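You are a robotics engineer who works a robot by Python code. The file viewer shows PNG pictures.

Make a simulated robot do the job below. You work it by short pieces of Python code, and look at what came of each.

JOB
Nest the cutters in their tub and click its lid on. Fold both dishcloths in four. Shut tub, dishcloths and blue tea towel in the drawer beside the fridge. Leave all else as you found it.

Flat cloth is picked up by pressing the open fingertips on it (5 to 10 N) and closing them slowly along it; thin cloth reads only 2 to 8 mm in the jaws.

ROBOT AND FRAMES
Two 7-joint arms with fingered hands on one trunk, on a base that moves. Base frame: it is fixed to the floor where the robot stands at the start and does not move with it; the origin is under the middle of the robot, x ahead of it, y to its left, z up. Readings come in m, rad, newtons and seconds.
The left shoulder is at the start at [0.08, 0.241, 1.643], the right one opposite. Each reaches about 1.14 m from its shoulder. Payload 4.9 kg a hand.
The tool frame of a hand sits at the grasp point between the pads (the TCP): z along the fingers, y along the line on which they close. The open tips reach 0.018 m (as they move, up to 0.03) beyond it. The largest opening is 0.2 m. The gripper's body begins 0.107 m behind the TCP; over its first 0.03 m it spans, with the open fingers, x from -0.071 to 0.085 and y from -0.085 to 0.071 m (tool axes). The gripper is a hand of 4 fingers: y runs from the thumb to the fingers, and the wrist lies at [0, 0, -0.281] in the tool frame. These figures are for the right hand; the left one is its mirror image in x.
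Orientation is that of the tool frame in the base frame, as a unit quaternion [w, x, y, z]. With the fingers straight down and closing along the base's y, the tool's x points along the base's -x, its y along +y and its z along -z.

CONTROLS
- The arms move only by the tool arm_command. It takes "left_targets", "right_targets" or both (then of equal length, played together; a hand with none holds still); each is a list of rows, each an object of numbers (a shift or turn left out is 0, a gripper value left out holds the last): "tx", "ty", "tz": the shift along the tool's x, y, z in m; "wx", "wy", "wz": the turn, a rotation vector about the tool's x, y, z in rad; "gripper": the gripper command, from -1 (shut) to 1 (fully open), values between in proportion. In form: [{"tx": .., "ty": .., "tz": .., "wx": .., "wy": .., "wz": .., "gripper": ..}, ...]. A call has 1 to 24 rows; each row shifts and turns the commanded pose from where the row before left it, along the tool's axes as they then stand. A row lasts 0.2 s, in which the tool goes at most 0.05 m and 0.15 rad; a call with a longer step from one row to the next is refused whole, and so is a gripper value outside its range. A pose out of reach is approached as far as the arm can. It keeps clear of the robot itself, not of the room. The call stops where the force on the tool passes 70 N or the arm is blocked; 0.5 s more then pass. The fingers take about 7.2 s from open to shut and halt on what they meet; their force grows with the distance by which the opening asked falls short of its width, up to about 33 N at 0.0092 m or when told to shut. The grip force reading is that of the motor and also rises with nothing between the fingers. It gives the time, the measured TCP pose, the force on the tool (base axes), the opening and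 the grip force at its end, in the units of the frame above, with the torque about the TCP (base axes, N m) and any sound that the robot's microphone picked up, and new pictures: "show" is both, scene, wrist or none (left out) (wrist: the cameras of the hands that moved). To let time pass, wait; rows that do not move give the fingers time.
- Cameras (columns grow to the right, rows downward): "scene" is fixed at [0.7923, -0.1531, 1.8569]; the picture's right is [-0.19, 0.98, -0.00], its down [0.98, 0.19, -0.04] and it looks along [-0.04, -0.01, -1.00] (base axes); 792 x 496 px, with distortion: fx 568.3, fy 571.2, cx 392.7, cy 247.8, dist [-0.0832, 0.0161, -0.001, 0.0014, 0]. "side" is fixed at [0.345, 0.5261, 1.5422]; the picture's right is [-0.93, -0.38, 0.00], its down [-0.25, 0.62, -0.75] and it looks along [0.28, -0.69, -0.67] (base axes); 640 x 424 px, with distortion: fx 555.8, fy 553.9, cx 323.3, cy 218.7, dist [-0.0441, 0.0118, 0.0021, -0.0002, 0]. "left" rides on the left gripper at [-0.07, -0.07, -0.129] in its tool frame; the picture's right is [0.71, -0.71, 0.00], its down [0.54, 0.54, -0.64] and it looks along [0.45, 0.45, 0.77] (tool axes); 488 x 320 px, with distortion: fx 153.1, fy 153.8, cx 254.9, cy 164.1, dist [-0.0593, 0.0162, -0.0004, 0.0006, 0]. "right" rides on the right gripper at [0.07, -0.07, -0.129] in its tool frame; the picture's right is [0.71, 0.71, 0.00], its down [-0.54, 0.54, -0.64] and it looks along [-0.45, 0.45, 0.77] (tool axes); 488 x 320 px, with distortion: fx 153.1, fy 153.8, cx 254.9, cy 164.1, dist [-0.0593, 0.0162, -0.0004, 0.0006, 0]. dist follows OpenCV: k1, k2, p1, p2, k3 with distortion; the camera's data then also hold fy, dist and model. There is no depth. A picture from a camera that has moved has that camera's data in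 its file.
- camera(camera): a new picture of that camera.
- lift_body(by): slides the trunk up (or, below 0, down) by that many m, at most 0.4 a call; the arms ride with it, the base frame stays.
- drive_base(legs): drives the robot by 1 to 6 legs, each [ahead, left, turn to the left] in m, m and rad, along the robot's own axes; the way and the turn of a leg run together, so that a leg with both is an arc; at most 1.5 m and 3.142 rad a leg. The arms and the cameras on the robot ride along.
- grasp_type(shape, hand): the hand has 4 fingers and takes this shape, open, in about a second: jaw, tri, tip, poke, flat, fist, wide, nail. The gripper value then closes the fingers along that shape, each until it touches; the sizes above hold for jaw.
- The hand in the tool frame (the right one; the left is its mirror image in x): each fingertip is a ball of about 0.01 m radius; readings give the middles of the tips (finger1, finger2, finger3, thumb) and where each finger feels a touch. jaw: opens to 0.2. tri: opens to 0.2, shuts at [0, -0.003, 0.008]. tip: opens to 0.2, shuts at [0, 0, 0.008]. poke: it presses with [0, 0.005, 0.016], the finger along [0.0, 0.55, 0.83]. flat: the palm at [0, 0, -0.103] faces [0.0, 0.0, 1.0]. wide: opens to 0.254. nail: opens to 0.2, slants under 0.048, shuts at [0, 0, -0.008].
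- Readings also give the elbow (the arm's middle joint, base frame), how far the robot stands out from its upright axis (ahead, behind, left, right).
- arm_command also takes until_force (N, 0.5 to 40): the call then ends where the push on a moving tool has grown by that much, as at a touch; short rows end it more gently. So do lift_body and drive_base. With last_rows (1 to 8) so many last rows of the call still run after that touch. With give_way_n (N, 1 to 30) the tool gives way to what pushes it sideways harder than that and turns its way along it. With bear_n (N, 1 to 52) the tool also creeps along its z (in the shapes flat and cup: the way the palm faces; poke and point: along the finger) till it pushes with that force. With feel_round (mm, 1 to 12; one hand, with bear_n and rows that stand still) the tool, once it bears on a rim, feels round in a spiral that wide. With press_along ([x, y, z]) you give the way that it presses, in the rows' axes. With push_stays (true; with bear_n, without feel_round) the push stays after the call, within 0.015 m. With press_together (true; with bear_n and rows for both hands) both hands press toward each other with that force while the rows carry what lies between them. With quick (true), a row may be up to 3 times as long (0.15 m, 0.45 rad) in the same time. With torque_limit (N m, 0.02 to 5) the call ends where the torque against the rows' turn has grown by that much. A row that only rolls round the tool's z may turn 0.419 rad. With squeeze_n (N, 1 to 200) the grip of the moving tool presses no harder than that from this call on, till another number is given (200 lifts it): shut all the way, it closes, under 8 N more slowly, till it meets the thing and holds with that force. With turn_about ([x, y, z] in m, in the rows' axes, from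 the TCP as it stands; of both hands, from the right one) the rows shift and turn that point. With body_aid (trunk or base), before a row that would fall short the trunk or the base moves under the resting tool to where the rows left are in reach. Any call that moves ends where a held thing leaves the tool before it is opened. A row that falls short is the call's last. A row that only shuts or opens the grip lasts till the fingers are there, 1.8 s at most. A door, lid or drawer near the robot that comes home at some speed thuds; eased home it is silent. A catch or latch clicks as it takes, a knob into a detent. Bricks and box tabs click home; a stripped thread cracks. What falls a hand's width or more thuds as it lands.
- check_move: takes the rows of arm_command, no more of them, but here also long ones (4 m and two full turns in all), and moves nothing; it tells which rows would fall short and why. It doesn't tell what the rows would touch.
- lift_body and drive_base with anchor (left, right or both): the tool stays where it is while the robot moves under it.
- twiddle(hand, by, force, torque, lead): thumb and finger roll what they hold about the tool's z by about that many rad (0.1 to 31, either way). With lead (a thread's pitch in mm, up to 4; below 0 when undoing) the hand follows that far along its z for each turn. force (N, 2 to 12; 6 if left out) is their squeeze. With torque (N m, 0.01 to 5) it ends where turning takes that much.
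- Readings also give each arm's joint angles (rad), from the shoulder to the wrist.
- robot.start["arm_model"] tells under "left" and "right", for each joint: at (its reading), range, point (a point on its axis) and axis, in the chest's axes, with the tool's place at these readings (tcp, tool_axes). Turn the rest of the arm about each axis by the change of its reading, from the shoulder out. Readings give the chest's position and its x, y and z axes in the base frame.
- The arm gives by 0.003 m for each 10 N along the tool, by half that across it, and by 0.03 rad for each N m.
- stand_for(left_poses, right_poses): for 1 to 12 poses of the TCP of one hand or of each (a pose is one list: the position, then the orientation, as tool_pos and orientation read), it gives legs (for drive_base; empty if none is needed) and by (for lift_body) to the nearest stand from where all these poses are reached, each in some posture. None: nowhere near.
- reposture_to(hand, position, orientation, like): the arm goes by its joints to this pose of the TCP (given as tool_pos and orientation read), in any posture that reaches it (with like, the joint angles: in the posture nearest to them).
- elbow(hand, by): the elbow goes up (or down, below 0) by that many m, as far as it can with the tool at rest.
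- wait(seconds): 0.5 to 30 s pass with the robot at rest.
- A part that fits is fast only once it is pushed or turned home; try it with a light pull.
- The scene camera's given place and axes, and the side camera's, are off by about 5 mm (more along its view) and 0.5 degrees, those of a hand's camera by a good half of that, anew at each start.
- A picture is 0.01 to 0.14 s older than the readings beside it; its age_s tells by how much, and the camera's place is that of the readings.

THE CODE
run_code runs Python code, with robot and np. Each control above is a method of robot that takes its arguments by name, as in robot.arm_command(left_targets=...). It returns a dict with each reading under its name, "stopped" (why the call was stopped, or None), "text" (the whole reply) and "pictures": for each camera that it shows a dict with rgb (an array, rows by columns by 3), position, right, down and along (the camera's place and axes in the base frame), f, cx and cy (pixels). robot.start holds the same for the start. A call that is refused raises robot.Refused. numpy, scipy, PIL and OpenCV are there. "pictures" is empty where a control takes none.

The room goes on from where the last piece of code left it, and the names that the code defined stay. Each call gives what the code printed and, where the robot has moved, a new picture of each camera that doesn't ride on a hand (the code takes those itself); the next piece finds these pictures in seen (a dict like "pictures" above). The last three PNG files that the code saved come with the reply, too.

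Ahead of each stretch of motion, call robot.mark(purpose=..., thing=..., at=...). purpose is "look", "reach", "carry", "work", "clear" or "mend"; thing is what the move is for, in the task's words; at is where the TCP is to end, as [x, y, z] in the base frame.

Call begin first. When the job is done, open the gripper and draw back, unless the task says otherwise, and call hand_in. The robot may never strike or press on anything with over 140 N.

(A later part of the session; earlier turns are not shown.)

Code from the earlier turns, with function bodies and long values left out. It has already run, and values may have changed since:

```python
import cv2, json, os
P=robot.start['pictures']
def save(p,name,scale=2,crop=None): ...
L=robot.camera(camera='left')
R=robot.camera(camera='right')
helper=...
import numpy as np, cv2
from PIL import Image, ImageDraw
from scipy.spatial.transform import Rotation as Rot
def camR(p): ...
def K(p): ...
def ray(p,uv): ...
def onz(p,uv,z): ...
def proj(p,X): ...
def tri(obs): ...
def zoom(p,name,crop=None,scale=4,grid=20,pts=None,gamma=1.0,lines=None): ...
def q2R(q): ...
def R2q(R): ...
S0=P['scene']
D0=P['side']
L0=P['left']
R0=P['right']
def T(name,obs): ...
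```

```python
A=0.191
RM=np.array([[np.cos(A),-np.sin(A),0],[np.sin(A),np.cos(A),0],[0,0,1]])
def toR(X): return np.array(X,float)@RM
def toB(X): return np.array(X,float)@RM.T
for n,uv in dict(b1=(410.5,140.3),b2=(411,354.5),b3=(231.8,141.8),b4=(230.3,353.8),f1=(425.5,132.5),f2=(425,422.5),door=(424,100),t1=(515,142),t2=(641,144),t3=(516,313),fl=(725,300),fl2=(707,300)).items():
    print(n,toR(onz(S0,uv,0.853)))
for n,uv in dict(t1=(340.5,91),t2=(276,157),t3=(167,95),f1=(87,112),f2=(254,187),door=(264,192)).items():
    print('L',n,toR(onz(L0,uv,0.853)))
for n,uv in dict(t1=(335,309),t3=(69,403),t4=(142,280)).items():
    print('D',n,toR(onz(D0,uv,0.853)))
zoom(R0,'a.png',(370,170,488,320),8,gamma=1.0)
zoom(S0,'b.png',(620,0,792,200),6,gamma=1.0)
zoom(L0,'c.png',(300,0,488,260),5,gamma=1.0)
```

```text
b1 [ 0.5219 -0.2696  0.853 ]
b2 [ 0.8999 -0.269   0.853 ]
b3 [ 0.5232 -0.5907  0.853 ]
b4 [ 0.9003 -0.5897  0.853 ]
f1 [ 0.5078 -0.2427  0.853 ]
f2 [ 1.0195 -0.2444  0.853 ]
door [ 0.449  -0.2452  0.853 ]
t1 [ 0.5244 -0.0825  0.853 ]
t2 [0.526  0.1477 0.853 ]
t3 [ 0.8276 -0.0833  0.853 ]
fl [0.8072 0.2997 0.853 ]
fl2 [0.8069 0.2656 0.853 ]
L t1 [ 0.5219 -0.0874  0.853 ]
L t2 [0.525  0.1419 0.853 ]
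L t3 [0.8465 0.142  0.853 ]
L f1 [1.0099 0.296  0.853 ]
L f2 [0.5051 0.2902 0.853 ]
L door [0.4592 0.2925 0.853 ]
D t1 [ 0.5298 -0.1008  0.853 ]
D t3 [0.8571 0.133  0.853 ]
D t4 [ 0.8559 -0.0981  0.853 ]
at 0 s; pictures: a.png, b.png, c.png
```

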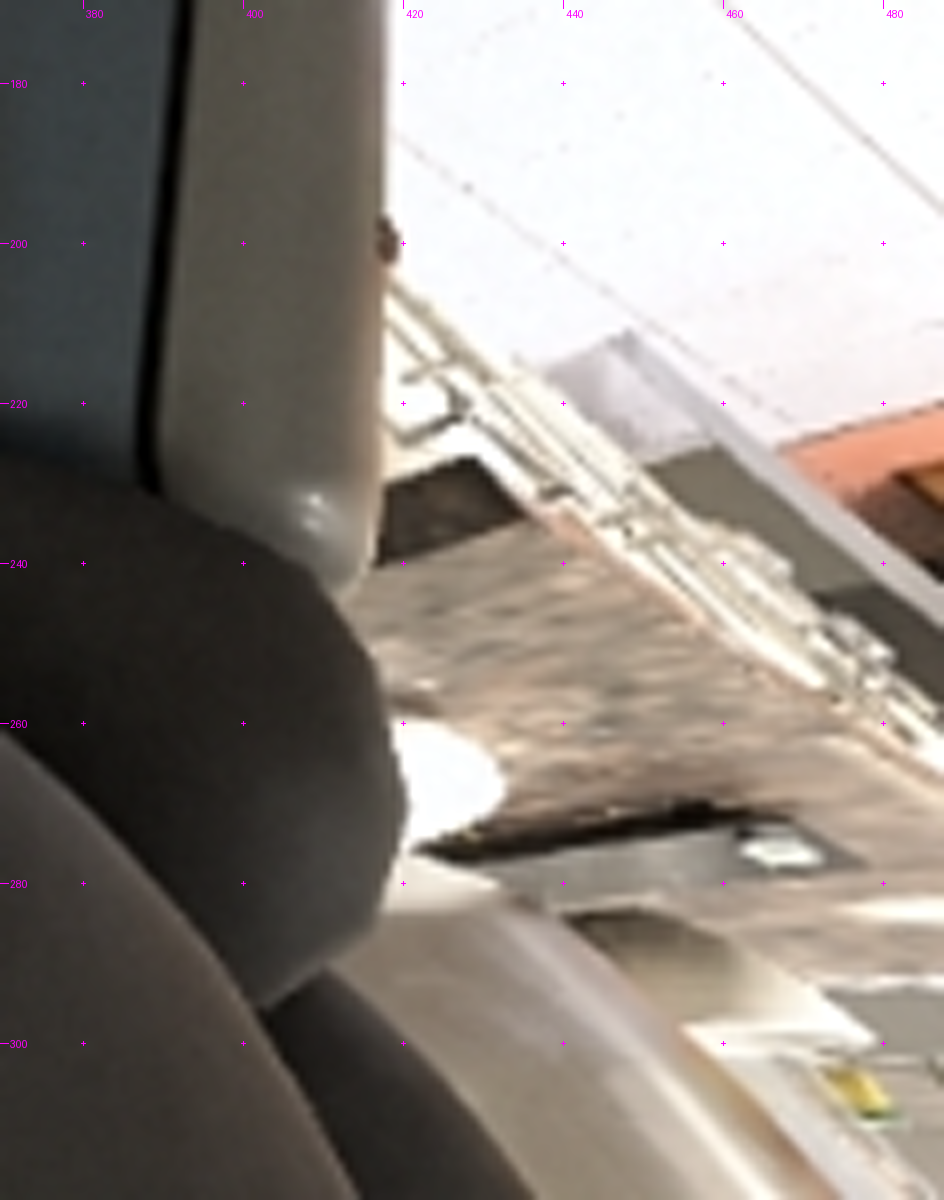

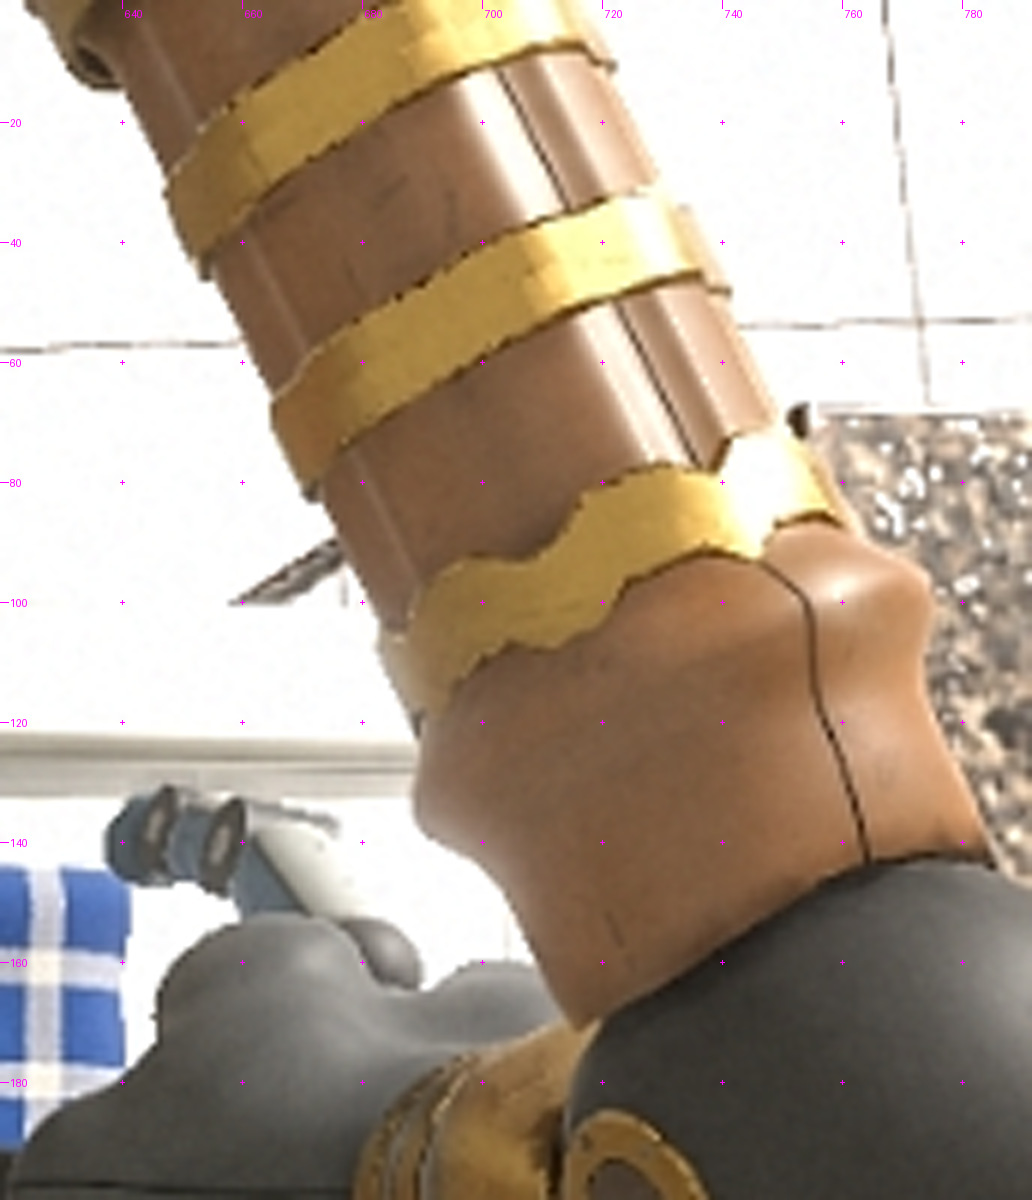

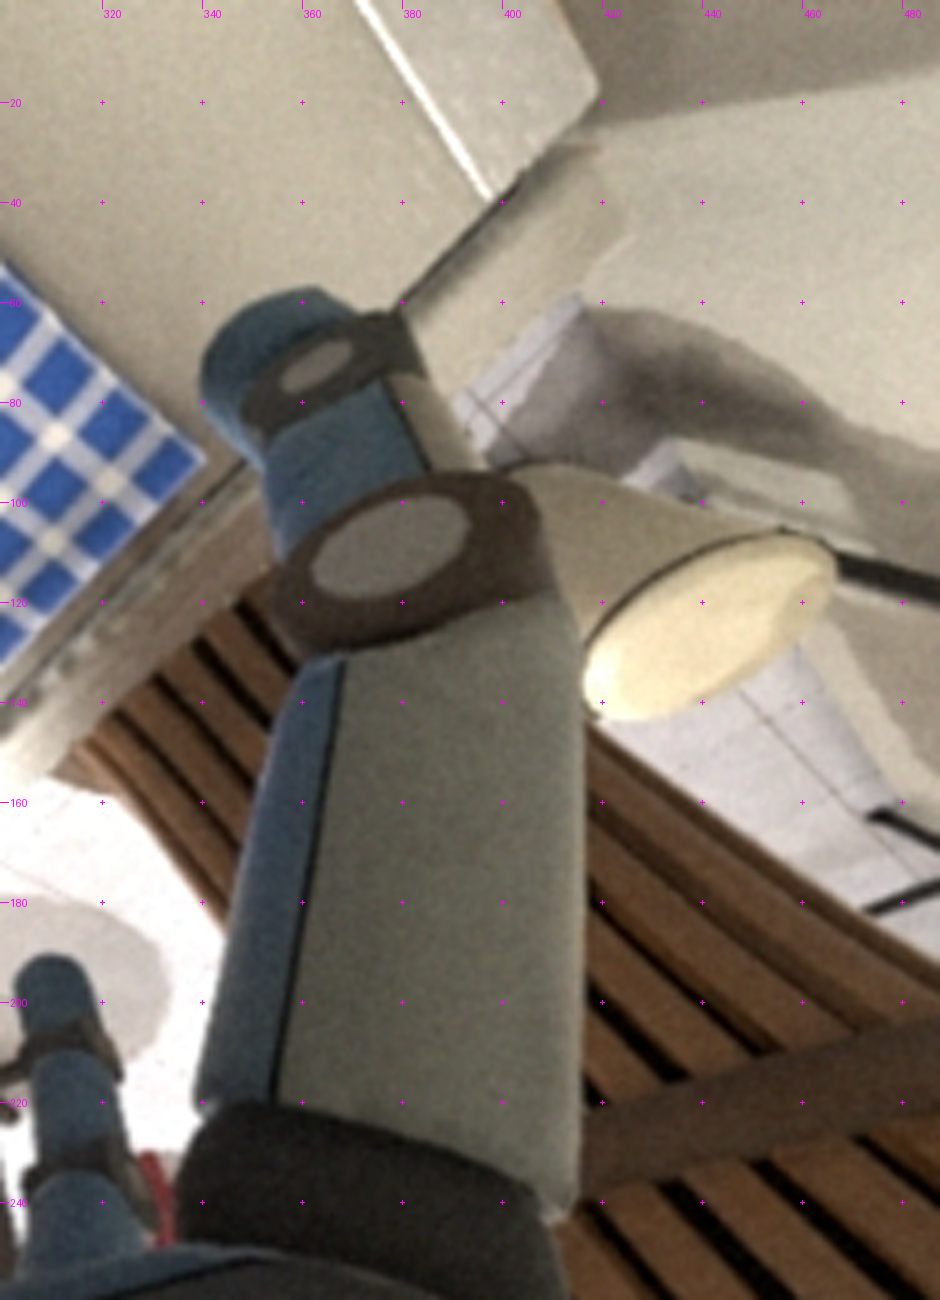

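```python
st=robot.start
def tips(st,h):
    R=q2R(st[h+'_orientation']); return np.array(st[h+'_tool_pos'])+np.array(st[h+'_fingertips'])@R.T
TP=np.r_[tips(st,'left'),tips(st,'right')]
print(TP)
print(proj(S0,TP)); print(proj(D0,TP))
def ball(p,X,r=0.01):
    d=np.array(X)-p['position']; d/=np.linalg.norm(d); a=np.cross(d,[1,0,0]); a/=np.linalg.norm(a); b=np.cross(d,a)
    t=np.linspace(0,2*np.pi,25); return proj(p,X+r*(np.outer(np.cos(t),a)+np.outer(np.sin(t),b)))
def sheet(items,name,half=20,scale=8,cols=4):
    ims=[]
    for p,c,lines in items:
        c=np.round(c).astype(int)
        zoom(p,'_t.png',(c[0]-half,c[1]-half,c[0]+half,c[1]+half),scale,grid=10,lines=lines)
        ims.append(Image.open('_t.png').copy())
    w=2*half*scale; rows=(len(ims)+cols-1)//cols
    I=Image.new('RGB',(w*cols,w*rows))
    for i,m in enumerate(ims): I.paste(m,((i%cols)*w,(i//cols)*w))
    os.remove('_t.png'); I.save(name)
items=[]
for p in (S0,D0):
    for X in TP:
        c=proj(p,X); h,w=p['rgb'].shape[:2]
        if 5<c[0]<w-5 and 5<c[1]<h-5: items.append((p,c,[ball(p,X)]))
sheet(items,'a.png')
items=[]
for p,tp in ((L0,TP[:4]),(R0,TP[4:])):
    for X in tp: items.append((p,proj(p,X),[ball(p,X)]))
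sheet(items,'b.png')
```

```text
[[ 0.7715  0.1572  1.0819]
 [ 0.662   0.2664  1.0817]
 [ 0.5526  0.1564  1.0817]
 [ 0.6625  0.0469  1.082 ]
 [ 0.3755 -0.3305  1.0011]
 [ 0.4852 -0.2223  1.0007]
 [ 0.594  -0.3315  1.0011]
 [ 0.4848 -0.4408  1.    ]]
[[617.1626 296.0703]
 [705.4878 232.939 ]
 [643.0954 140.7973]
 [553.6005 202.7694]
 [332.3266 -17.5547]
 [386.821   62.3103]
 [303.1295 117.782 ]
 [249.0793  37.236 ]]
[[116.2543 226.3906]
 [135.6487 318.6841]
 [276.3701 275.8325]
 [237.2081 194.9281]
 [493.3799 143.6659]
 [415.9133 163.4472]
 [374.0873 117.9599]
 [445.524  102.4101]]
at 0 s; pictures: a.png, b.png
```

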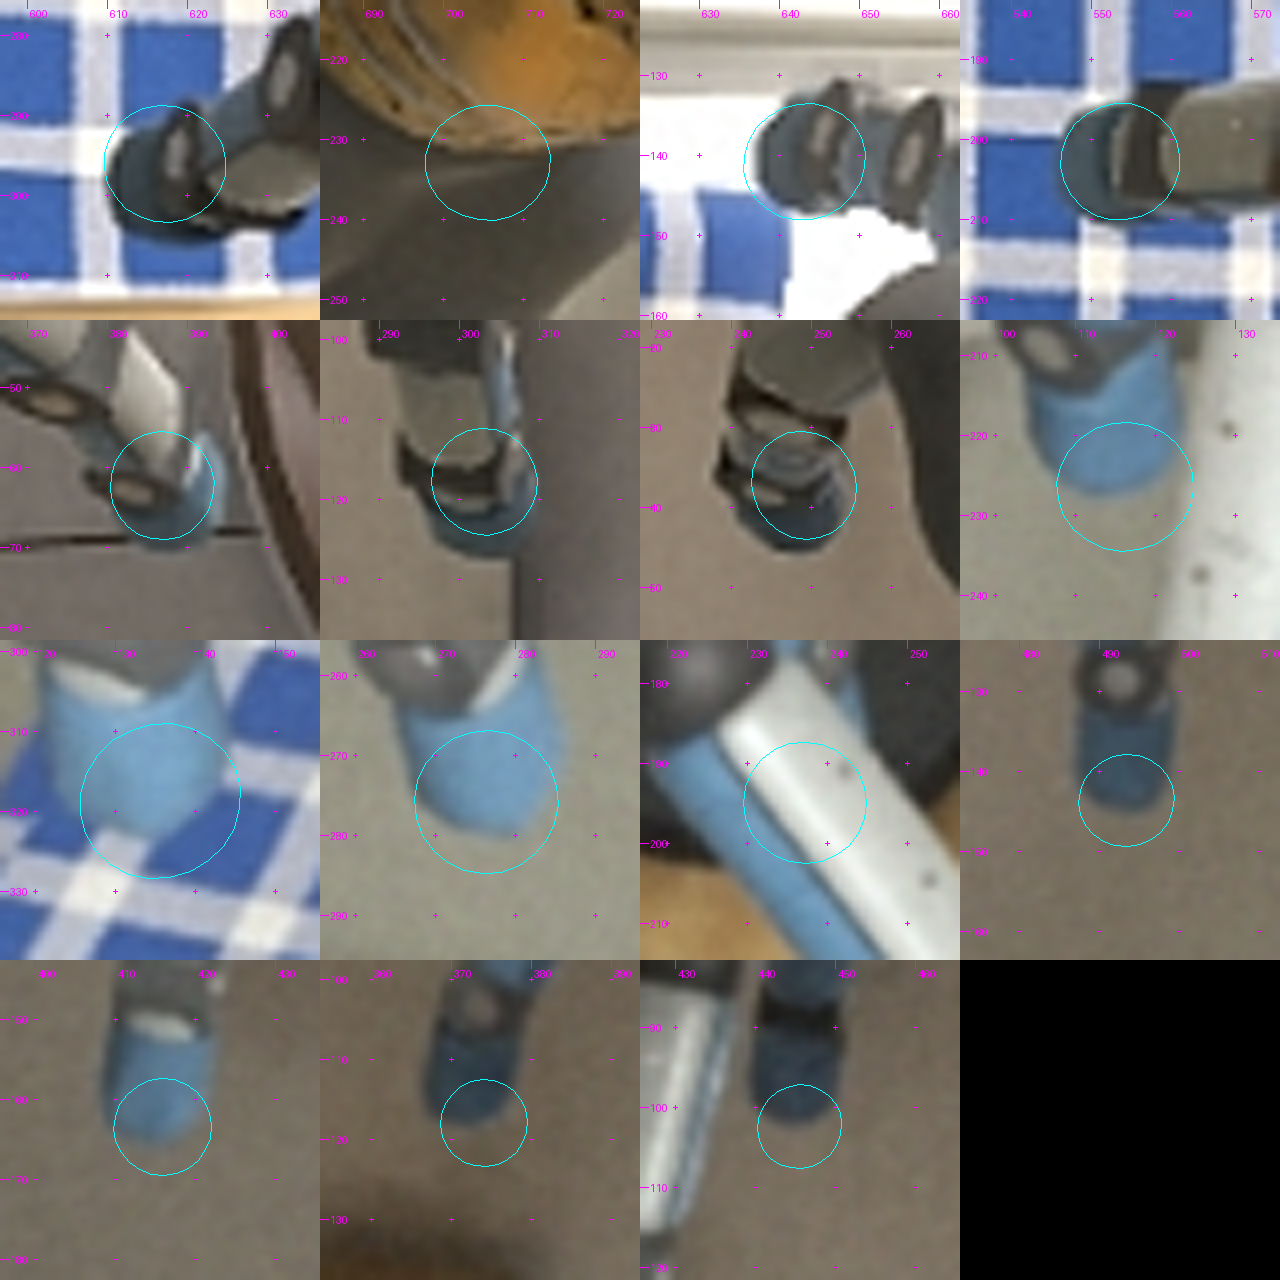

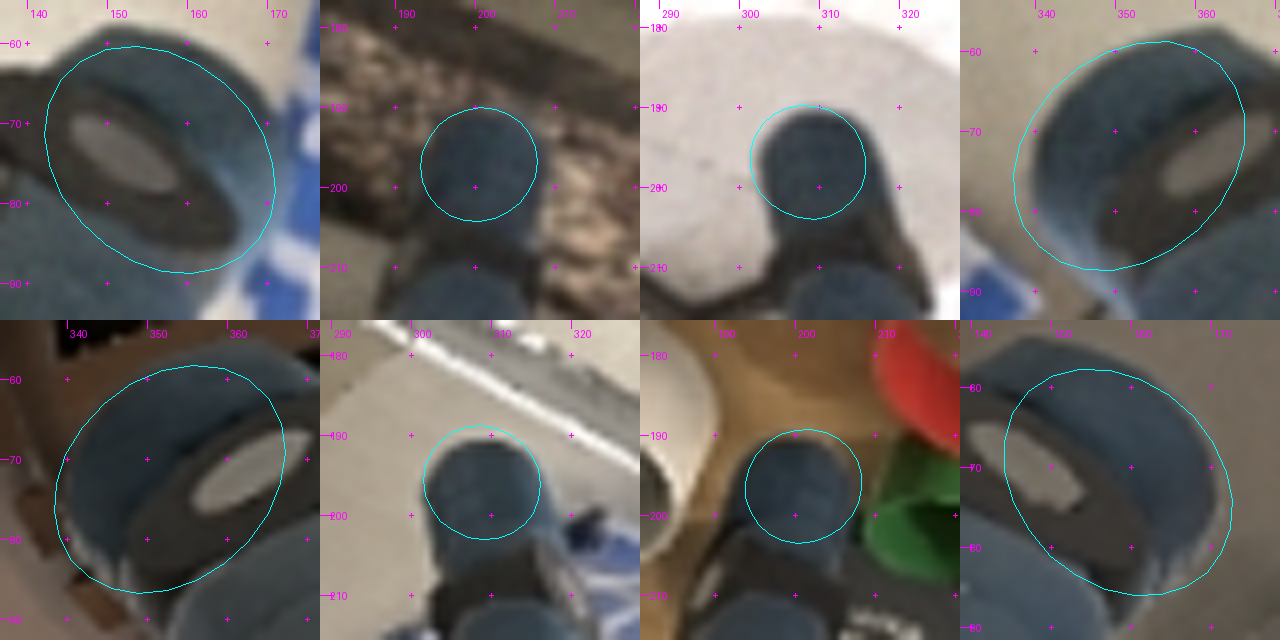

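```python
h2=r'''
from scipy.optimize import least_squares
from scipy.ndimage import map_coordinates, gaussian_filter
from scipy.spatial import ConvexHull
def corr(p,d,local=True):
    # d: 6 (translation, rotation) in camera axes
    q=dict(p); Rc=camR(p)
    q['position']=np.array(p['position'])+np.array(d[:3])@Rc
    Rn=Rot.from_rotvec(d[3:]).as_matrix().T@Rc
    q['right'],q['down'],q['along']=Rn
    return q
TT=np.linspace(0,2*np.pi,120,endpoint=False)
def circ(c,r,z): return np.c_[c[0]+r*np.cos(TT),c[1]+r*np.sin(TT),np.full(len(TT),z)]
def silh(p,c,r,z0,z1):
    uv=proj(p,np.r_[circ(c,r,z0),circ(c,r,z1)]); return uv[ConvexHull(uv).vertices]
def sdist(poly,pts):
    a=poly; b=np.roll(poly,-1,0); e=b-a; n=np.c_[e[:,1],-e[:,0]]; n/=np.linalg.norm(n,axis=1)[:,None]
    if ((a-a.mean(0))*n).sum()<0: n=-n
    return (pts@n.T-(a*n).sum(1)).max(1)
def resample(poly,N):
    P_=np.r_[poly,poly[:1]]; s=np.r_[0,np.cumsum(np.linalg.norm(np.diff(P_,axis=0),axis=1))]
    t=np.linspace(0,s[-1],N,endpoint=False); Q=np.c_[np.interp(t,s,P_[:,0]),np.interp(t,s,P_[:,1])]
    e=np.roll(Q,-1,0)-np.roll(Q,1,0); n=np.c_[e[:,1],-e[:,0]]; n/=np.linalg.norm(n,axis=1)[:,None]
    if ((Q-Q.mean(0))*n).sum()<0: n=-n
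    return Q,n
def edges(p,poly,w=3,N=48,thr=6):
    im=gaussian_filter(p['rgb'].astype(float),(0.5,0.5,0)); Q,n=resample(poly,N); s=np.arange(-w,w+.01,.125); out=[]
    for q,nn in zip(Q,n):
        X=q+np.outer(s,nn)
        if X.min()<1 or X[:,0].max()>im.shape[1]-2 or X[:,1].max()>im.shape[0]-2: continue
        v=np.stack([map_coordinates(im[...,k],[X[:,1],X[:,0]],order=1) for k in range(3)],1)
        g=np.linalg.norm(v[8:]-v[:-8],axis=1); i=g.argmax()
        if 0<i<len(g)-1 and g[i]>thr: out.append(q+s[i+4]*nn)
    return np.array(out).reshape(-1,2)
'''
open('h2.py','w').write(h2); exec(h2)
names=['red','orange','yellow','green','blue','tub','lid']
cen=dict(red=(352.7,180.5),orange=(283.3,177.3),yellow=(262.5,319.5),green=(360.8,232.5),blue=(304.8,321.2),tub=(285,253.4),lid=(360,289.5))
rad=dict(red=.044,orange=.0375,yellow=.0315,green=.025,blue=.019,tub=.053,lid=.056)
hh=dict(red=.035,orange=.035,yellow=.035,green=.035,blue=.035,tub=.045,lid=.012)
# point correspondences
corrs=[[('S',(410.5,140.3)),('D',(357.3,233.5)),('R',(278.5,171))],
 [('S',(411,354.5)),('D',(160.3,207.3)),('R',(216,230))],
 [('S',(231.8,141.8)),('D',(378,137))],
 [('S',(425.5,132.5)),('D',(361.5,245)),('R',(289,172)),('L',(419.5,17.5))],
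 [('S',(515,142)),('D',(335,309)),('L',(340.5,91))],
 [('S',(641,144)),('L',(276,157))],
 [('D',(69,403)),('L',(167,95))]]
fix=[('S',TP[0],(617.8,297.5)),('S',TP[2],(644.2,141)),('S',TP[3],(553.6,203.3)),('S',TP[5],(387.7,63.5)),('S',TP[6],(302.8,120)),('S',TP[7],(248.2,38.7)),
 ('D',TP[0],(114,221)),('D',TP[1],(133,314)),('D',TP[2],(276,271.5)),('D',TP[4],(493,139.5)),('D',TP[5],(414.5,160)),('D',TP[6],(372.5,113.3)),('D',TP[7],(444.7,97))]
for k,tp,uvs in (('L',TP[:4],[(156.5,73.5),(201,197),(309.6,197.3),(353.5,72.8)]),('R',TP[4:],[(353.5,72),(309,197.5),(199.8,197.5),(157.5,70.5)])):
    for X,uv in zip(tp,uvs): fix.append((k,X,uv))
CAM=dict(S=S0,D=D0,L=L0,R=R0); ck=list(CAM)
sig=np.r_[[.004,.004,.007,.007,.007,.007]*2,[.002,.002,.003,.004,.004,.004]*2]
def cams(x): return {k:corr(CAM[k],x[6*i:6*i+6]) for i,k in enumerate(ck)}
def res_pts(x,C):
    r=[x[:24]/sig]
    for c in corrs:
        X,e=tri([(C[k],uv) for k,uv in c]); r+= [(proj(C[k],X)-uv)/0.7 for k,uv in c]
    for k,X,uv in fix: r.append((proj(C[k],X)-uv)/1.3)
    return np.concatenate(r)
s=least_squares(lambda x:res_pts(x,cams(x)),np.zeros(24),x_scale=sig)
xc=s.x; C=cams(xc); print(xc.reshape(4,6), s.cost)
for c in corrs: X,e=tri([(C[k],uv) for k,uv in c]); print(X,toR(X),e)
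```

```text
[[ 0.0027 -0.0015  0.0019  0.0007 -0.0047  0.0024]
 [-0.0004  0.0007  0.0026 -0.008   0.0029 -0.0027]
 [-0.0006  0.0004  0.0009 -0.0002 -0.0011  0.0008]
 [-0.     -0.0002  0.0019 -0.0008  0.0033 -0.0014]] 11.45165960860035
[ 0.5605 -0.1686  0.8487] [ 0.5183 -0.2719  0.8487] [array([-0.4, -0.4]), array([-0.3,  0.3]), array([0. , 0.2])]
[ 0.9331 -0.0967  0.8466] [ 0.8978 -0.2721  0.8466] [array([-0.4, -0.3]), array([-0.4, -0. ]), array([ 0.1, -0. ])]
[ 0.6227 -0.4846  0.8465] [ 0.5194 -0.594   0.8465] [array([0.1, 0.3]), array([ 0.2, -0.1])]
[ 0.5433 -0.145   0.8478] [ 0.5059 -0.2455  0.8478] [array([-0.7,  0.6]), array([0.1, 0.3]), array([0.4, 0.2]), array([0.2, 0.1])]
[0.5319 0.0152 0.8596] [ 0.5251 -0.086   0.8596] [array([0.1, 0.2]), array([-0.2,  0.4]), array([ 0.5, -0. ])]
[0.4885 0.2411 0.8526] [0.5254 0.144  0.8526] [array([-0.3, -0.1]), array([-0.1,  0.1])]
[0.8043 0.2993 0.857 ] [0.8465 0.1412 0.857 ] [array([0.7, 0.1]), array([-0.5, -0.1])]
at 0 s; pictures: none, as the robot has not moved
```

```python
Z0=0.848
views=dict(red='SDR',orange='SDR',yellow='SD',green='SDR',blue='S',tub='SDR',lid='SD')
x=np.r_[xc,Z0]
for n in names:
    c=onz(C['S'],cen[n],Z0+hh[n]/2); x=np.r_[x,c[0],c[1],rad[n],hh[n]]
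def okmask(n,k,E):
    m=np.ones(len(E),bool)
    if k=='D' and n=='yellow': m=(E[:,0]-222)*1.0>(E[:,1]-117)*0.62+3
    if k=='D' and n=='lid': m=(E[:,0]>250)|((E[:,1]>192)&(E[:,0]<222))
    if k=='R' and n=='tub': m=(E[:,0]>169)&(E[:,1]<204)
    if k=='R' and n=='green': m=E[:,1]>196
    return m
for it,w in enumerate([3,2,1.5,1.5]):
    C=cams(x); E={}
    for i,n in enumerate(names):
        cx,cy,r,h=x[25+4*i:29+4*i]
        for k in views[n]:
            e=edges(C[k],silh(C[k],(cx,cy),r,x[24],x[24]+h),w); E[n,k]=e[okmask(n,k,e)]
    def res(x):
        C=cams(x); r=[res_pts(x,C),[(x[24]-.848)/.002,(x[25+4*4+3]-x[25+3*4+3])/.0003]]
        for i,n in enumerate(names):
            cx,cy,rr,h=x[25+4*i:29+4*i]
            for k in views[n]:
                if len(E[n,k]): r.append(sdist(silh(C[k],(cx,cy),rr,x[24],x[24]+h),E[n,k])/0.6)
        return np.concatenate(r)
    s=least_squares(res,x,x_scale=np.r_[sig,[.002]*29],loss='soft_l1',max_nfev=15); x=s.x
print(x[:24].reshape(4,6),x[24],s.cost)
OB={n:x[25+4*i:29+4*i].copy() for i,n in enumerate(names)}; Z0=x[24]; C=cams(x); xc=x[:24].copy()
for n in names: print(n,OB[n],toR([*OB[n][:2],0])[:2])
def ol(p): 
    out=[]
    for n in names:
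        cx,cy,r,h=OB[n]; out+=[proj(p,circ((cx,cy),r,Z0)),proj(p,circ((cx,cy),r,Z0+h))]
    return out
zoom(C['S'],'a.png',(215,125,445,370),5,lines=ol(C['S']))
zoom(C['D'],'b.png',(190,100,390,230),6,lines=ol(C['D']))
zoom(C['R'],'c.png',(150,120,270,230),8,gamma=0.7,lines=ol(C['R']))
```

```text
[[ 0.0016 -0.002   0.0017  0.     -0.003   0.0034]
 [-0.0015 -0.0024  0.0029 -0.0116  0.0044 -0.0055]
 [-0.0006  0.0002  0.0011 -0.0013 -0.0011  0.0009]
 [-0.0002  0.0001  0.0023  0.0041  0.0037 -0.0026]] 0.847693755604936 117.88368840372944
red [ 0.6543 -0.2531  0.0432  0.0322] [ 0.5944 -0.3727]
orange [ 0.6717 -0.3741  0.0373  0.0317] [ 0.5885 -0.4948]
yellow [ 0.9207 -0.3634  0.0316  0.0283] [ 0.835  -0.5316]
green [ 0.7399 -0.2213  0.0226  0.0328] [ 0.6845 -0.3578]
blue [ 0.9098 -0.2882  0.0179  0.0328] [ 0.8385 -0.4557]
tub [ 0.8003 -0.3443  0.052   0.0409] [ 0.7203 -0.49  ]
lid [ 0.8379 -0.2052  0.0553  0.014 ] [ 0.7837 -0.3606]
at 0 s; pictures: a.png, b.png, c.png
```

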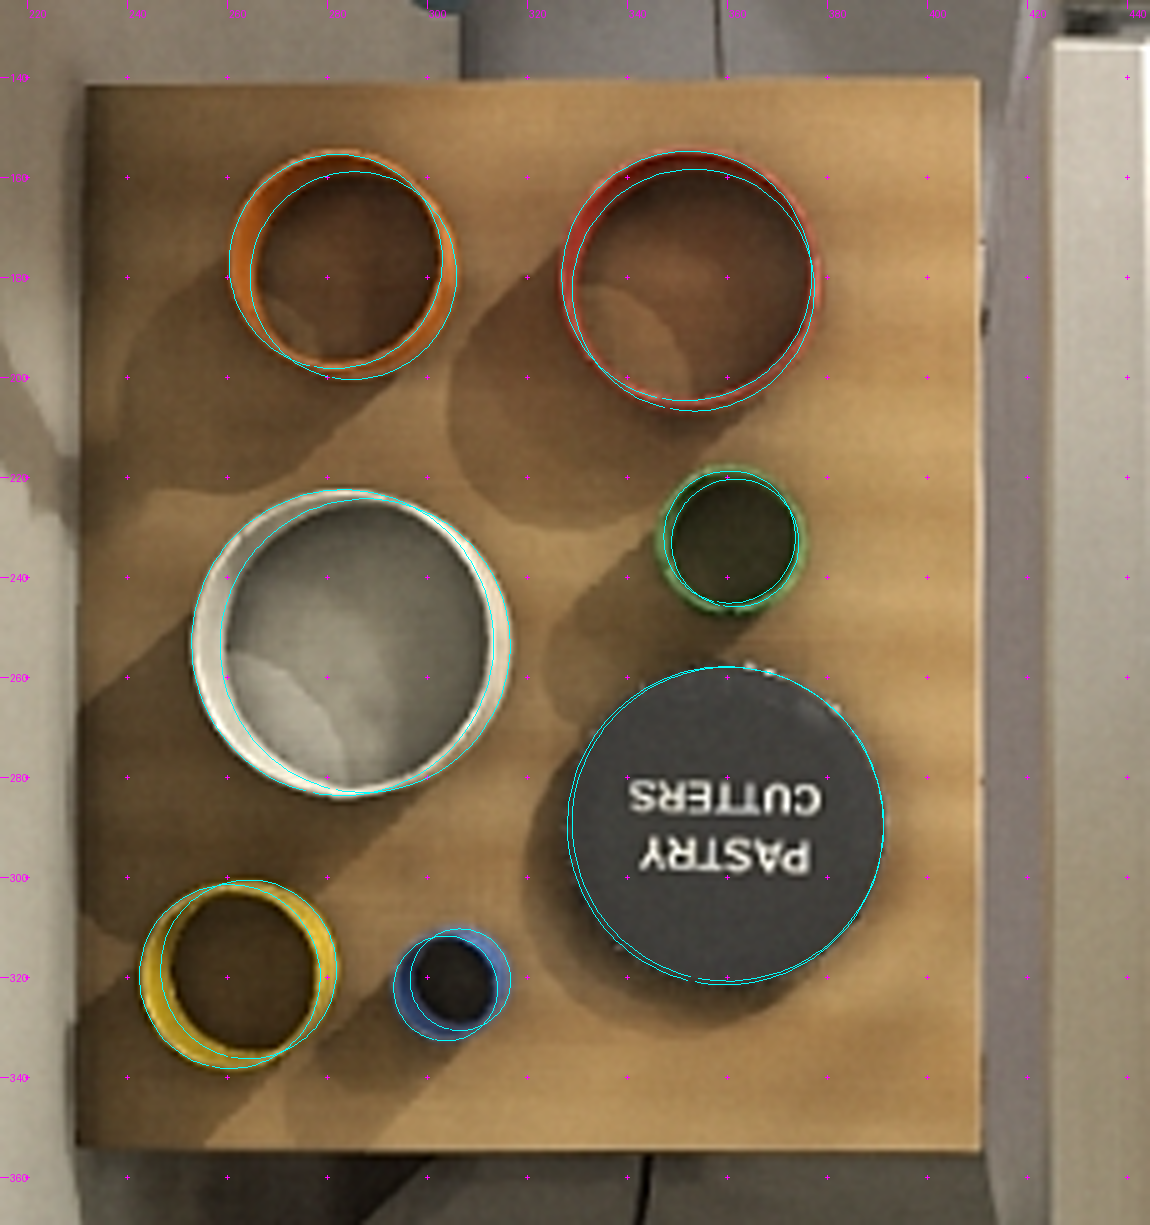

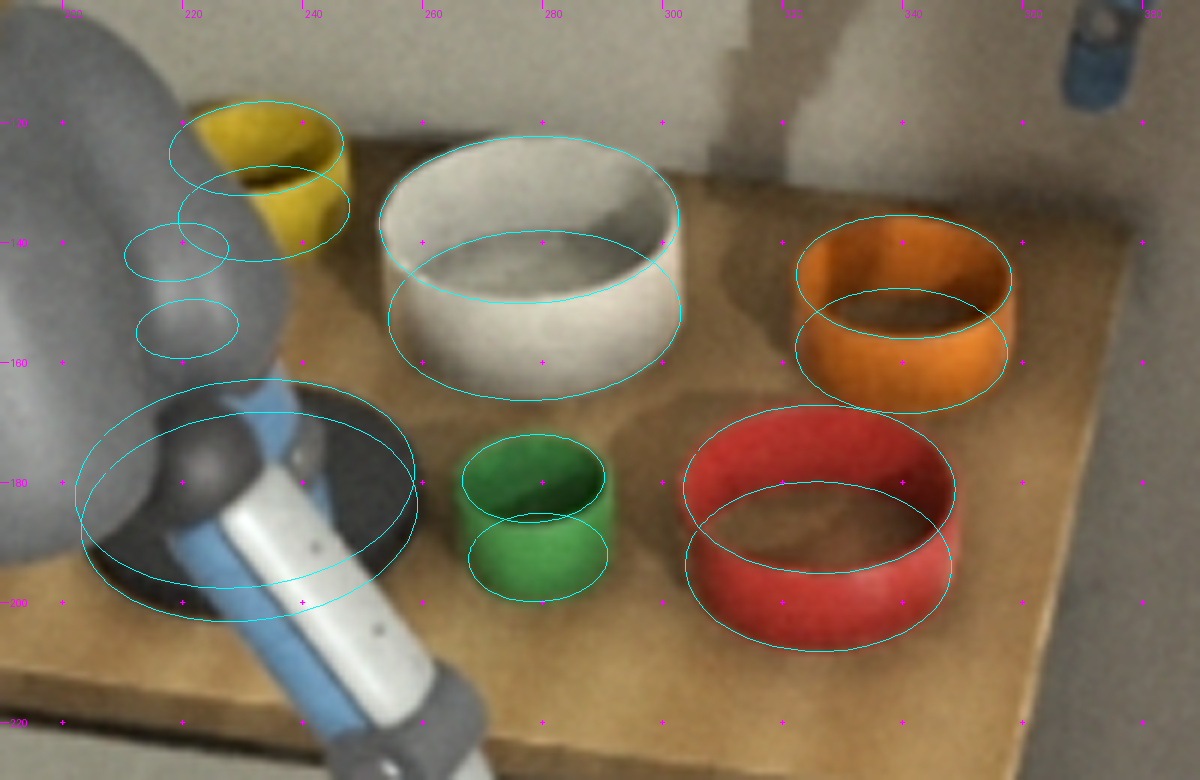

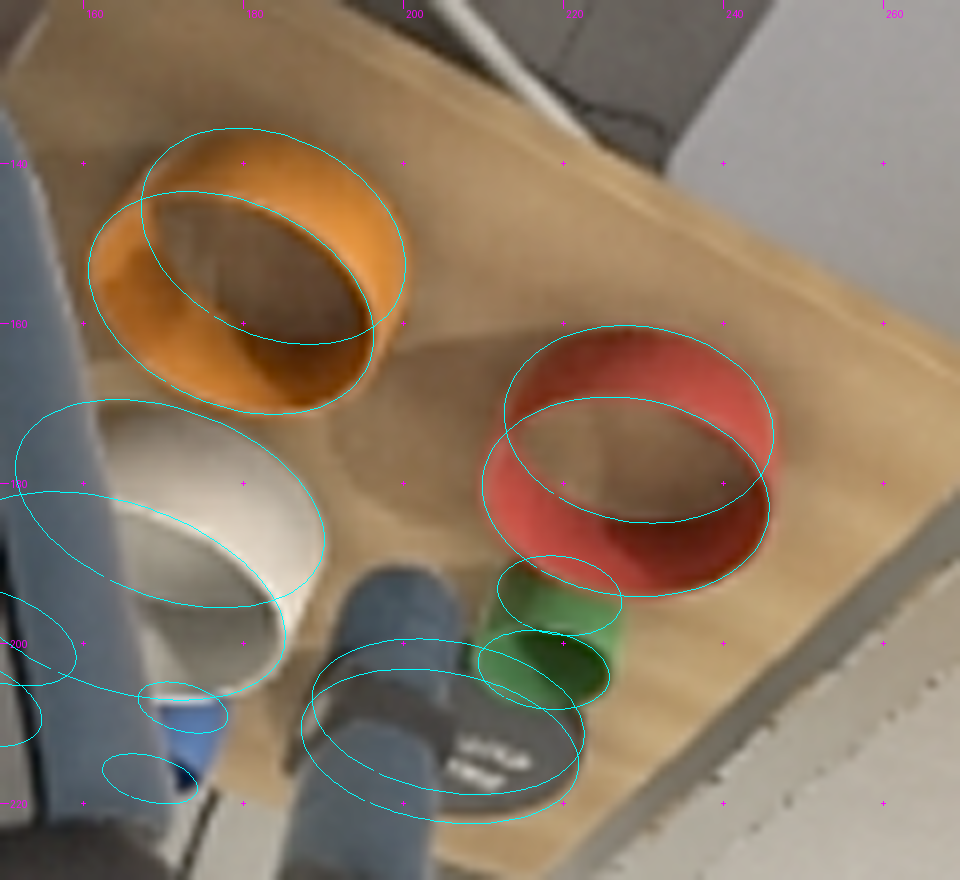

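```python
XC={'scene':xc[0:6],'side':xc[6:12],'left':xc[12:18],'right':xc[18:24]}
def cc(r,k): 
    p=r['pictures'][k] if 'pictures' in r else r[k]
    return corr(p,XC[k])
def shot(k): return cc(robot.camera(camera=k),k)
zoom(C['D'],'a.png',(0,0,160,240),5)
for z in (1.15,1.2,1.25,1.3):
    print(z,'S',toR(onz(C['S'],(471,314.5),z)),toR(onz(C['S'],(780,311),z)),'D',toR(onz(C['D'],(0,213),z)),toR(onz(C['D'],(122,88),z)))
# walls at the floor
print('right wall floor',toR(onz(C['S'],(307,100),0)),toR(onz(C['D'],(400,363),0)),toR(onz(C['D'],(630,401),0)))
print('counter', [toR(onz(C['S'],(755,68),z)) for z in (.88,.9,.92)],[toR(onz(C['L'],(272,213.5),z)) for z in (.88,.9,.92)], [toR(onz(C['L'],(64,131),z)) for z in (.88,.9,.92)])
print(tri([(C['S'],(755,68)),(C['L'],(272,213.5)),(C['R'],(436,234.5))]))
```

```text
1.15 S [ 0.804  -0.2049  1.15  ] [0.804  0.1936 1.15  ] D [0.8623 0.0862 1.15  ] [ 0.8571 -0.1883  1.15  ]
1.2 S [ 0.7999 -0.2115  1.2   ] [0.7999 0.1587 1.2   ] D [0.8085 0.1323 1.2   ] [ 0.804  -0.1072  1.2   ]
1.25 S [ 0.7959 -0.2182  1.25  ] [0.7959 0.1238 1.25  ] D [0.7548 0.1784 1.25  ] [ 0.7509 -0.0261  1.25  ]
1.3 S [ 0.7918 -0.2249  1.3   ] [0.7918 0.0888 1.3   ] D [0.701  0.2245 1.3   ] [0.6978 0.055  1.3   ]
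right wall floor [ 0.1902 -0.5891  0.    ] [ 0.3849 -0.5863  0.    ] [-0.3254 -0.5881 -0.    ]
counter [array([0.3918, 0.3506, 0.88  ]), array([0.3991, 0.3373, 0.9   ]), array([0.4064, 0.324 , 0.92  ])] [array([0.3747, 0.3582, 0.88  ]), array([0.3961, 0.3338, 0.9   ]), array([0.4174, 0.3094, 0.92  ])] [array([1.0421, 0.3646, 0.88  ]), array([1.0239, 0.3398, 0.9   ]), array([1.0057, 0.3151, 0.92  ])]
(array([0.3315, 0.4005, 0.9068]), [array([-1.3, -0.1]), array([-0.4,  0.8]), array([-0.4, -0.4])])
at 0 s; pictures: a.png
```

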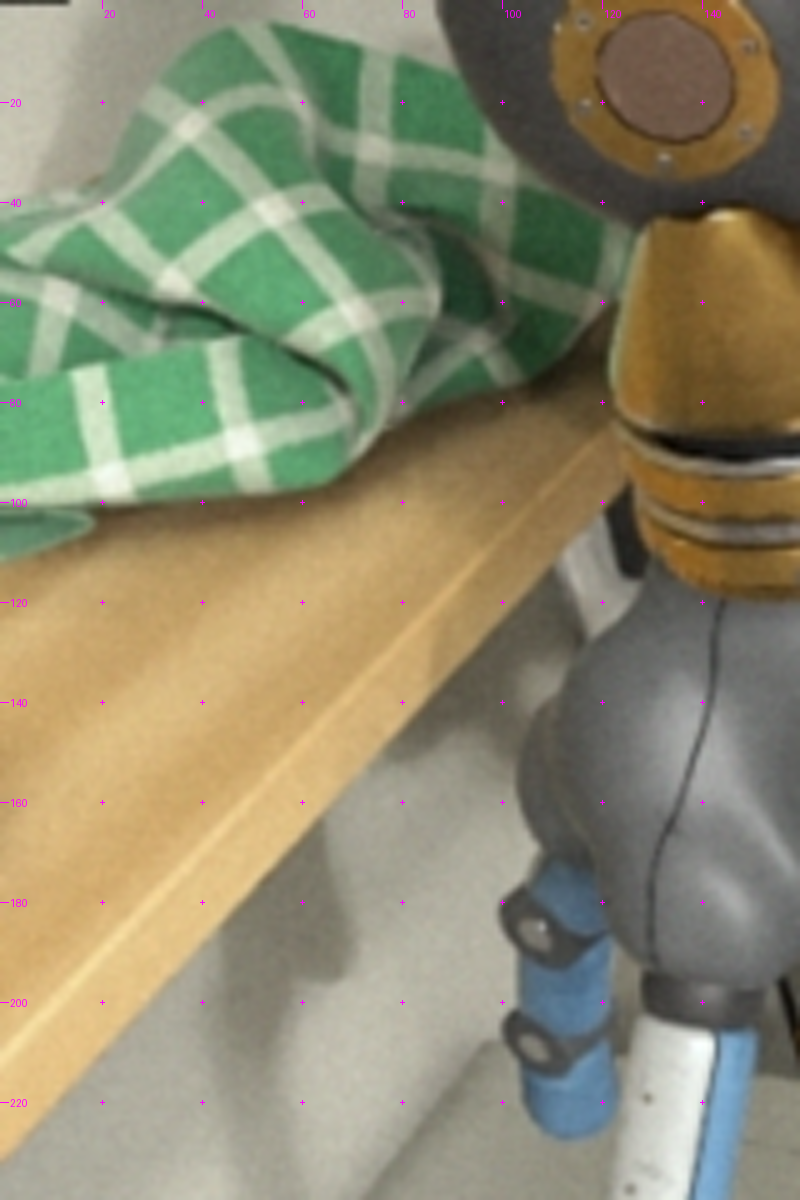

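```python
h3=r'''
from scipy.spatial.transform import Slerp
from scipy.interpolate import PchipInterpolator
AM=robot.start['arm_model']
def fk(h,q,chestp,chestR):
    m=AM[h]; R=np.eye(3); t=np.zeros(3); pts=[]
    for i in range(7):
        p=np.array(m['point'][i]); a=np.array(m['axis'][i]); a=a/np.linalg.norm(a)
        pts.append(R@p+t)
        Ri=Rot.from_rotvec(a*(q[i]-m['at'][i])).as_matrix()
        t=R@(p-Ri@p)+t; R=R@Ri
    tcp=R@np.array(m['tcp'])+t; Rt=R@np.array(m['tool_axes']).T
    return chestp+chestR@tcp, chestR@Rt, chestp+np.array(pts)@chestR.T
ST=dict(robot.start)
def upd(r):
    for k,v in r.items():
        if k not in('pictures',): ST[k]=v
    return r
def pose(h): return np.array(ST[h+'_tool_pos']),q2R(ST[h+'_orientation'])
def poseR(h): p,R=pose(h); return toR(p),RM.T@R
def chest(): return np.array(ST['chest position']),np.array(ST['chest axes']).T
DOWN=np.array([[-1,0,0],[0,1,0],[0,0,-1.]])
def Rz(d): return Rot.from_euler('z',d,degrees=True).as_matrix()
def Ry(d): return Rot.from_euler('y',d,degrees=True).as_matrix()
def Rx(d): return Rot.from_euler('x',d,degrees=True).as_matrix()
def ori(yaw,fwd=0,left=0):
    # room frame; fingers lean forward by fwd deg, to the left by left deg
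    return Ry(-fwd)@Rx(left)@Rz(yaw)@DOWN
def gv(w): return float(np.clip(w/0.1-1,-1,1))
def dense(h,wps,blend=0.03):
    # wps: (pos room, R room or None[, width]); returns dense pos, rots, waypoint index along
    p0,R0_=poseR(h); Ps=[p0]; Rs=[R0_]
    for w in wps:
        Ps.append(np.array(w[0],float) if w[0] is not None else Ps[-1]); Rs.append(w[1] if w[1] is not None else Rs[-1])
    Ps=np.array(Ps); RR=Rot.from_matrix(np.array(Rs))
    L=[max(np.linalg.norm(Ps[i+1]-Ps[i]),(RR[i].inv()*RR[i+1]).magnitude()/3,1e-4) for i in range(len(Ps)-1)]
    S=np.r_[0,np.cumsum(L)]; s=np.linspace(0,S[-1],600)
    X=np.stack([np.interp(s,S,Ps[:,k]) for k in range(3)],1); Q=Slerp(S,RR)(np.clip(s,0,S[-1])).as_quat()
    for i in range(1,len(Q)):
        if Q[i]@Q[i-1]<0: Q[i]=-Q[i]
    n=int(min(blend/(s[1]-s[0]),290))
    if n>0 and len(Ps)>2:
        def sm(Y):
            Z=np.r_[2*Y[0]-Y[n:0:-1],Y,2*Y[-1]-Y[-2:-n-2:-1]]; k=np.hanning(2*n+3)[1:-1]; k/=k.sum()
            return np.stack([np.convolve(Z[:,j],k,'valid') for j in range(Y.shape[1])],1)
        X=sm(X); Q=sm(Q); Q/=np.linalg.norm(Q,axis=1)[:,None]
    return s,S,X,Q
def prof(n,a=0.25,b=0.3):
    t=(np.arange(n)+.5)/n; v=np.minimum(1,np.minimum(0.25+0.75*t/a,0.15+0.85*(1-t)/b)) if n>2 else np.ones(n)
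    c=np.cumsum(v); return c/c[-1], v.max()/v.sum()
def nrows(h,wps,step):
    s,S,X,Q=dense(h,wps); n=1
    while prof(n)[1]*S[-1]>step: n+=1
    return n
def mkrows(h,wps,n,blend=0.03,lin=False):
    s,S,X,Q=dense(h,wps,blend); f=(np.arange(1,n+1)/n if lin else prof(n)[0])*S[-1]
    p,R=poseR(h); rows=[]; traj=[]
    for si in f:
        pn=np.array([np.interp(si,s,X[:,k]) for k in range(3)]); qn=np.array([np.interp(si,s,Q[:,k]) for k in range(4)])
        Rn=Rot.from_quat(qn).as_matrix(); t=R.T@(pn-p); w=Rot.from_matrix(R.T@Rn).as_rotvec()
        row=dict(zip(('tx','ty','tz','wx','wy','wz'),[round(float(v),5) for v in (*t,*w)]))
        seg=min(np.searchsorted(S,si-1e-9)-1,len(wps)-1); seg=max(seg,0)
        ws=[w_[2] for w_ in wps[:seg+1] if len(w_)>2 and w_[2] is not None]
        if ws: row['gripper']=gv(ws[-1])
        rows.append(row); p,R=pn,Rn; traj.append((p,R))
    return rows,traj
def brief(r,hs=('left','right')):
    print('t=%.1f'%r.get('time_s',0),'stopped:',r['stopped'],{k:v for k,v in r.items() if 'sound' in k or 'heard' in k})
    for h in hs:
        p,R=poseR(h)
        print(' ',h,'pos',p,'F',toR(ST[h+'_contact_force']).round(1),'w',ST[h+'_grip_width'],'gf',ST[h+'_gripper_force'],'elb',toR(ST[h+'_elbow']).round(3),{k:v for k,v in r.items() if k.startswith(h) and 'touch' in k})
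def plan(left=None,right=None,step=0.045,n=None,blend=0.03,lin=False,hold=0):
    W={h:w for h,w in (('left',left),('right',right)) if w}
    n=n or max(nrows(h,w,step) for h,w in W.items())
    return {h+'_targets':mkrows(h,w,n,blend,lin)[0]+[{} for _ in range(hold)] for h,w in W.items()}
def chk(**k):
    a=plan(**k); n=len(next(iter(a.values())))
    if n>24:
        k=dict(k); k['n']=24; a=plan(**k)
    r=robot.check_move(**a); print(n,'rows:',r['text']); return r
def go(left=None,right=None,step=0.045,n=None,blend=0.03,lin=False,hold=0,quiet=False,**kw):
    a=plan(left,right,step,n,blend,lin,hold); N=len(next(iter(a.values())))
    for i in range(0,N,24):
        r=upd(robot.arm_command(**{k:[x if x else {'tx':0} for x in v[i:i+24]] for k,v in a.items()},**kw))
        if r['stopped']: break
    if not quiet: brief(r,[k.split('_')[0] for k in a])
    return r
def grip(h,w,n=1,quiet=False,**kw):
    hs=['left','right'] if h=='both' else [h]
    r=upd(robot.arm_command(**{x+'_targets':[{'gripper':gv(w)} for _ in range(n)] for x in hs},**kw))
    if not quiet: brief(r,hs)
    return r
def mark(purpose,thing,at): robot.mark(purpose=purpose,thing=thing,at=[round(float(v),3) for v in toB(at)])
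def tipsR(h):
    p,R=poseR(h); return p+np.array(ST[h+'_fingertips'])@R.T
def pl(p,R): return [*map(float,toB(p)),*R2q(RM@R)]
def onzR(p,uv,z): return toR(onz(p,uv,z))
def projR(p,X): return proj(p,toB(X))
'''
open('h3.py','w').write(h3); exec(h3)
for h in ('left','right'):
    a,b,c=fk(h,ST[h+'_joint angles'],*chest()); print(a,pose(h)[0],c)
O={n:np.r_[toR([*OB[n][:2],0])[:2],Z0] for n in names}
RAD=dict(red=.0445,orange=.038,yellow=.0315,green=.025,blue=.0185,tub=.052,lid=.0553)
chk(right=[(O['red']+[0,0,.1],ori(-45),0.11),(O['red']+[0,0,.04],ori(-45))])
chk(right=[(O['yellow']+[0,0,.1],ori(-45,0,-10),0.11),(O['yellow']+[0,0,.04],None)])
print(robot.stand_for(right_poses=[pl(O['yellow']+[0,0,.04],ori(-45,0,-10)),pl(O['red']+[0,0,.04],ori(-45)),pl(O['blue']+[0,0,.04],ori(-45))])['text'])
```

```text
[0.6575 0.159  1.0917] [0.6616 0.1568 1.09  ] [[ 0.0801  0.2409  1.7531]
 [ 0.08    0.2409  1.6428]
 [ 0.1305  0.1567  1.5514]
 [ 0.285  -0.0212  1.3412]
 [ 0.4168  0.02    1.3323]
 [ 0.6572  0.1594  1.3724]
 [ 0.6572  0.1593  1.3024]]
[ 0.4822 -0.3293  1.0116] [ 0.4853 -0.3311  1.0091] [[ 0.0801 -0.241   1.7532]
 [ 0.08   -0.241   1.6429]
 [ 0.0751 -0.3204  1.5348]
 [ 0.1026 -0.4961  1.2739]
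 [ 0.2338 -0.4553  1.2566]
 [ 0.4819 -0.329   1.2923]
 [ 0.482  -0.329   1.2223]]
8 rows: every row is in reach
right fingertips at the last pose, as now bent (base frame): [[0.563, -0.191, 0.881], [0.714, -0.162, 0.881], [0.744, -0.313, 0.881], [0.592, -0.343, 0.881]]
15 rows: right hand would fall short: row 11, 12, 13, 14, 15 (row 11: the arm is stretched; short by 0.042 m and 0.052 rad; the last pose is in reach with the trunk moved by -0.25 m; with body_aid the robot looks for a place from which the rows are in reach)
right fingertips at the last pose, as now bent (base frame): [[0.83, -0.304, 0.867], [0.981, -0.275, 0.867], [1.01, -0.424, 0.894], [0.858, -0.454, 0.894]]
legs: [[0.15, -0.15, 0.0]]
by: -0.4
at 0 s; pictures: scene, side
```

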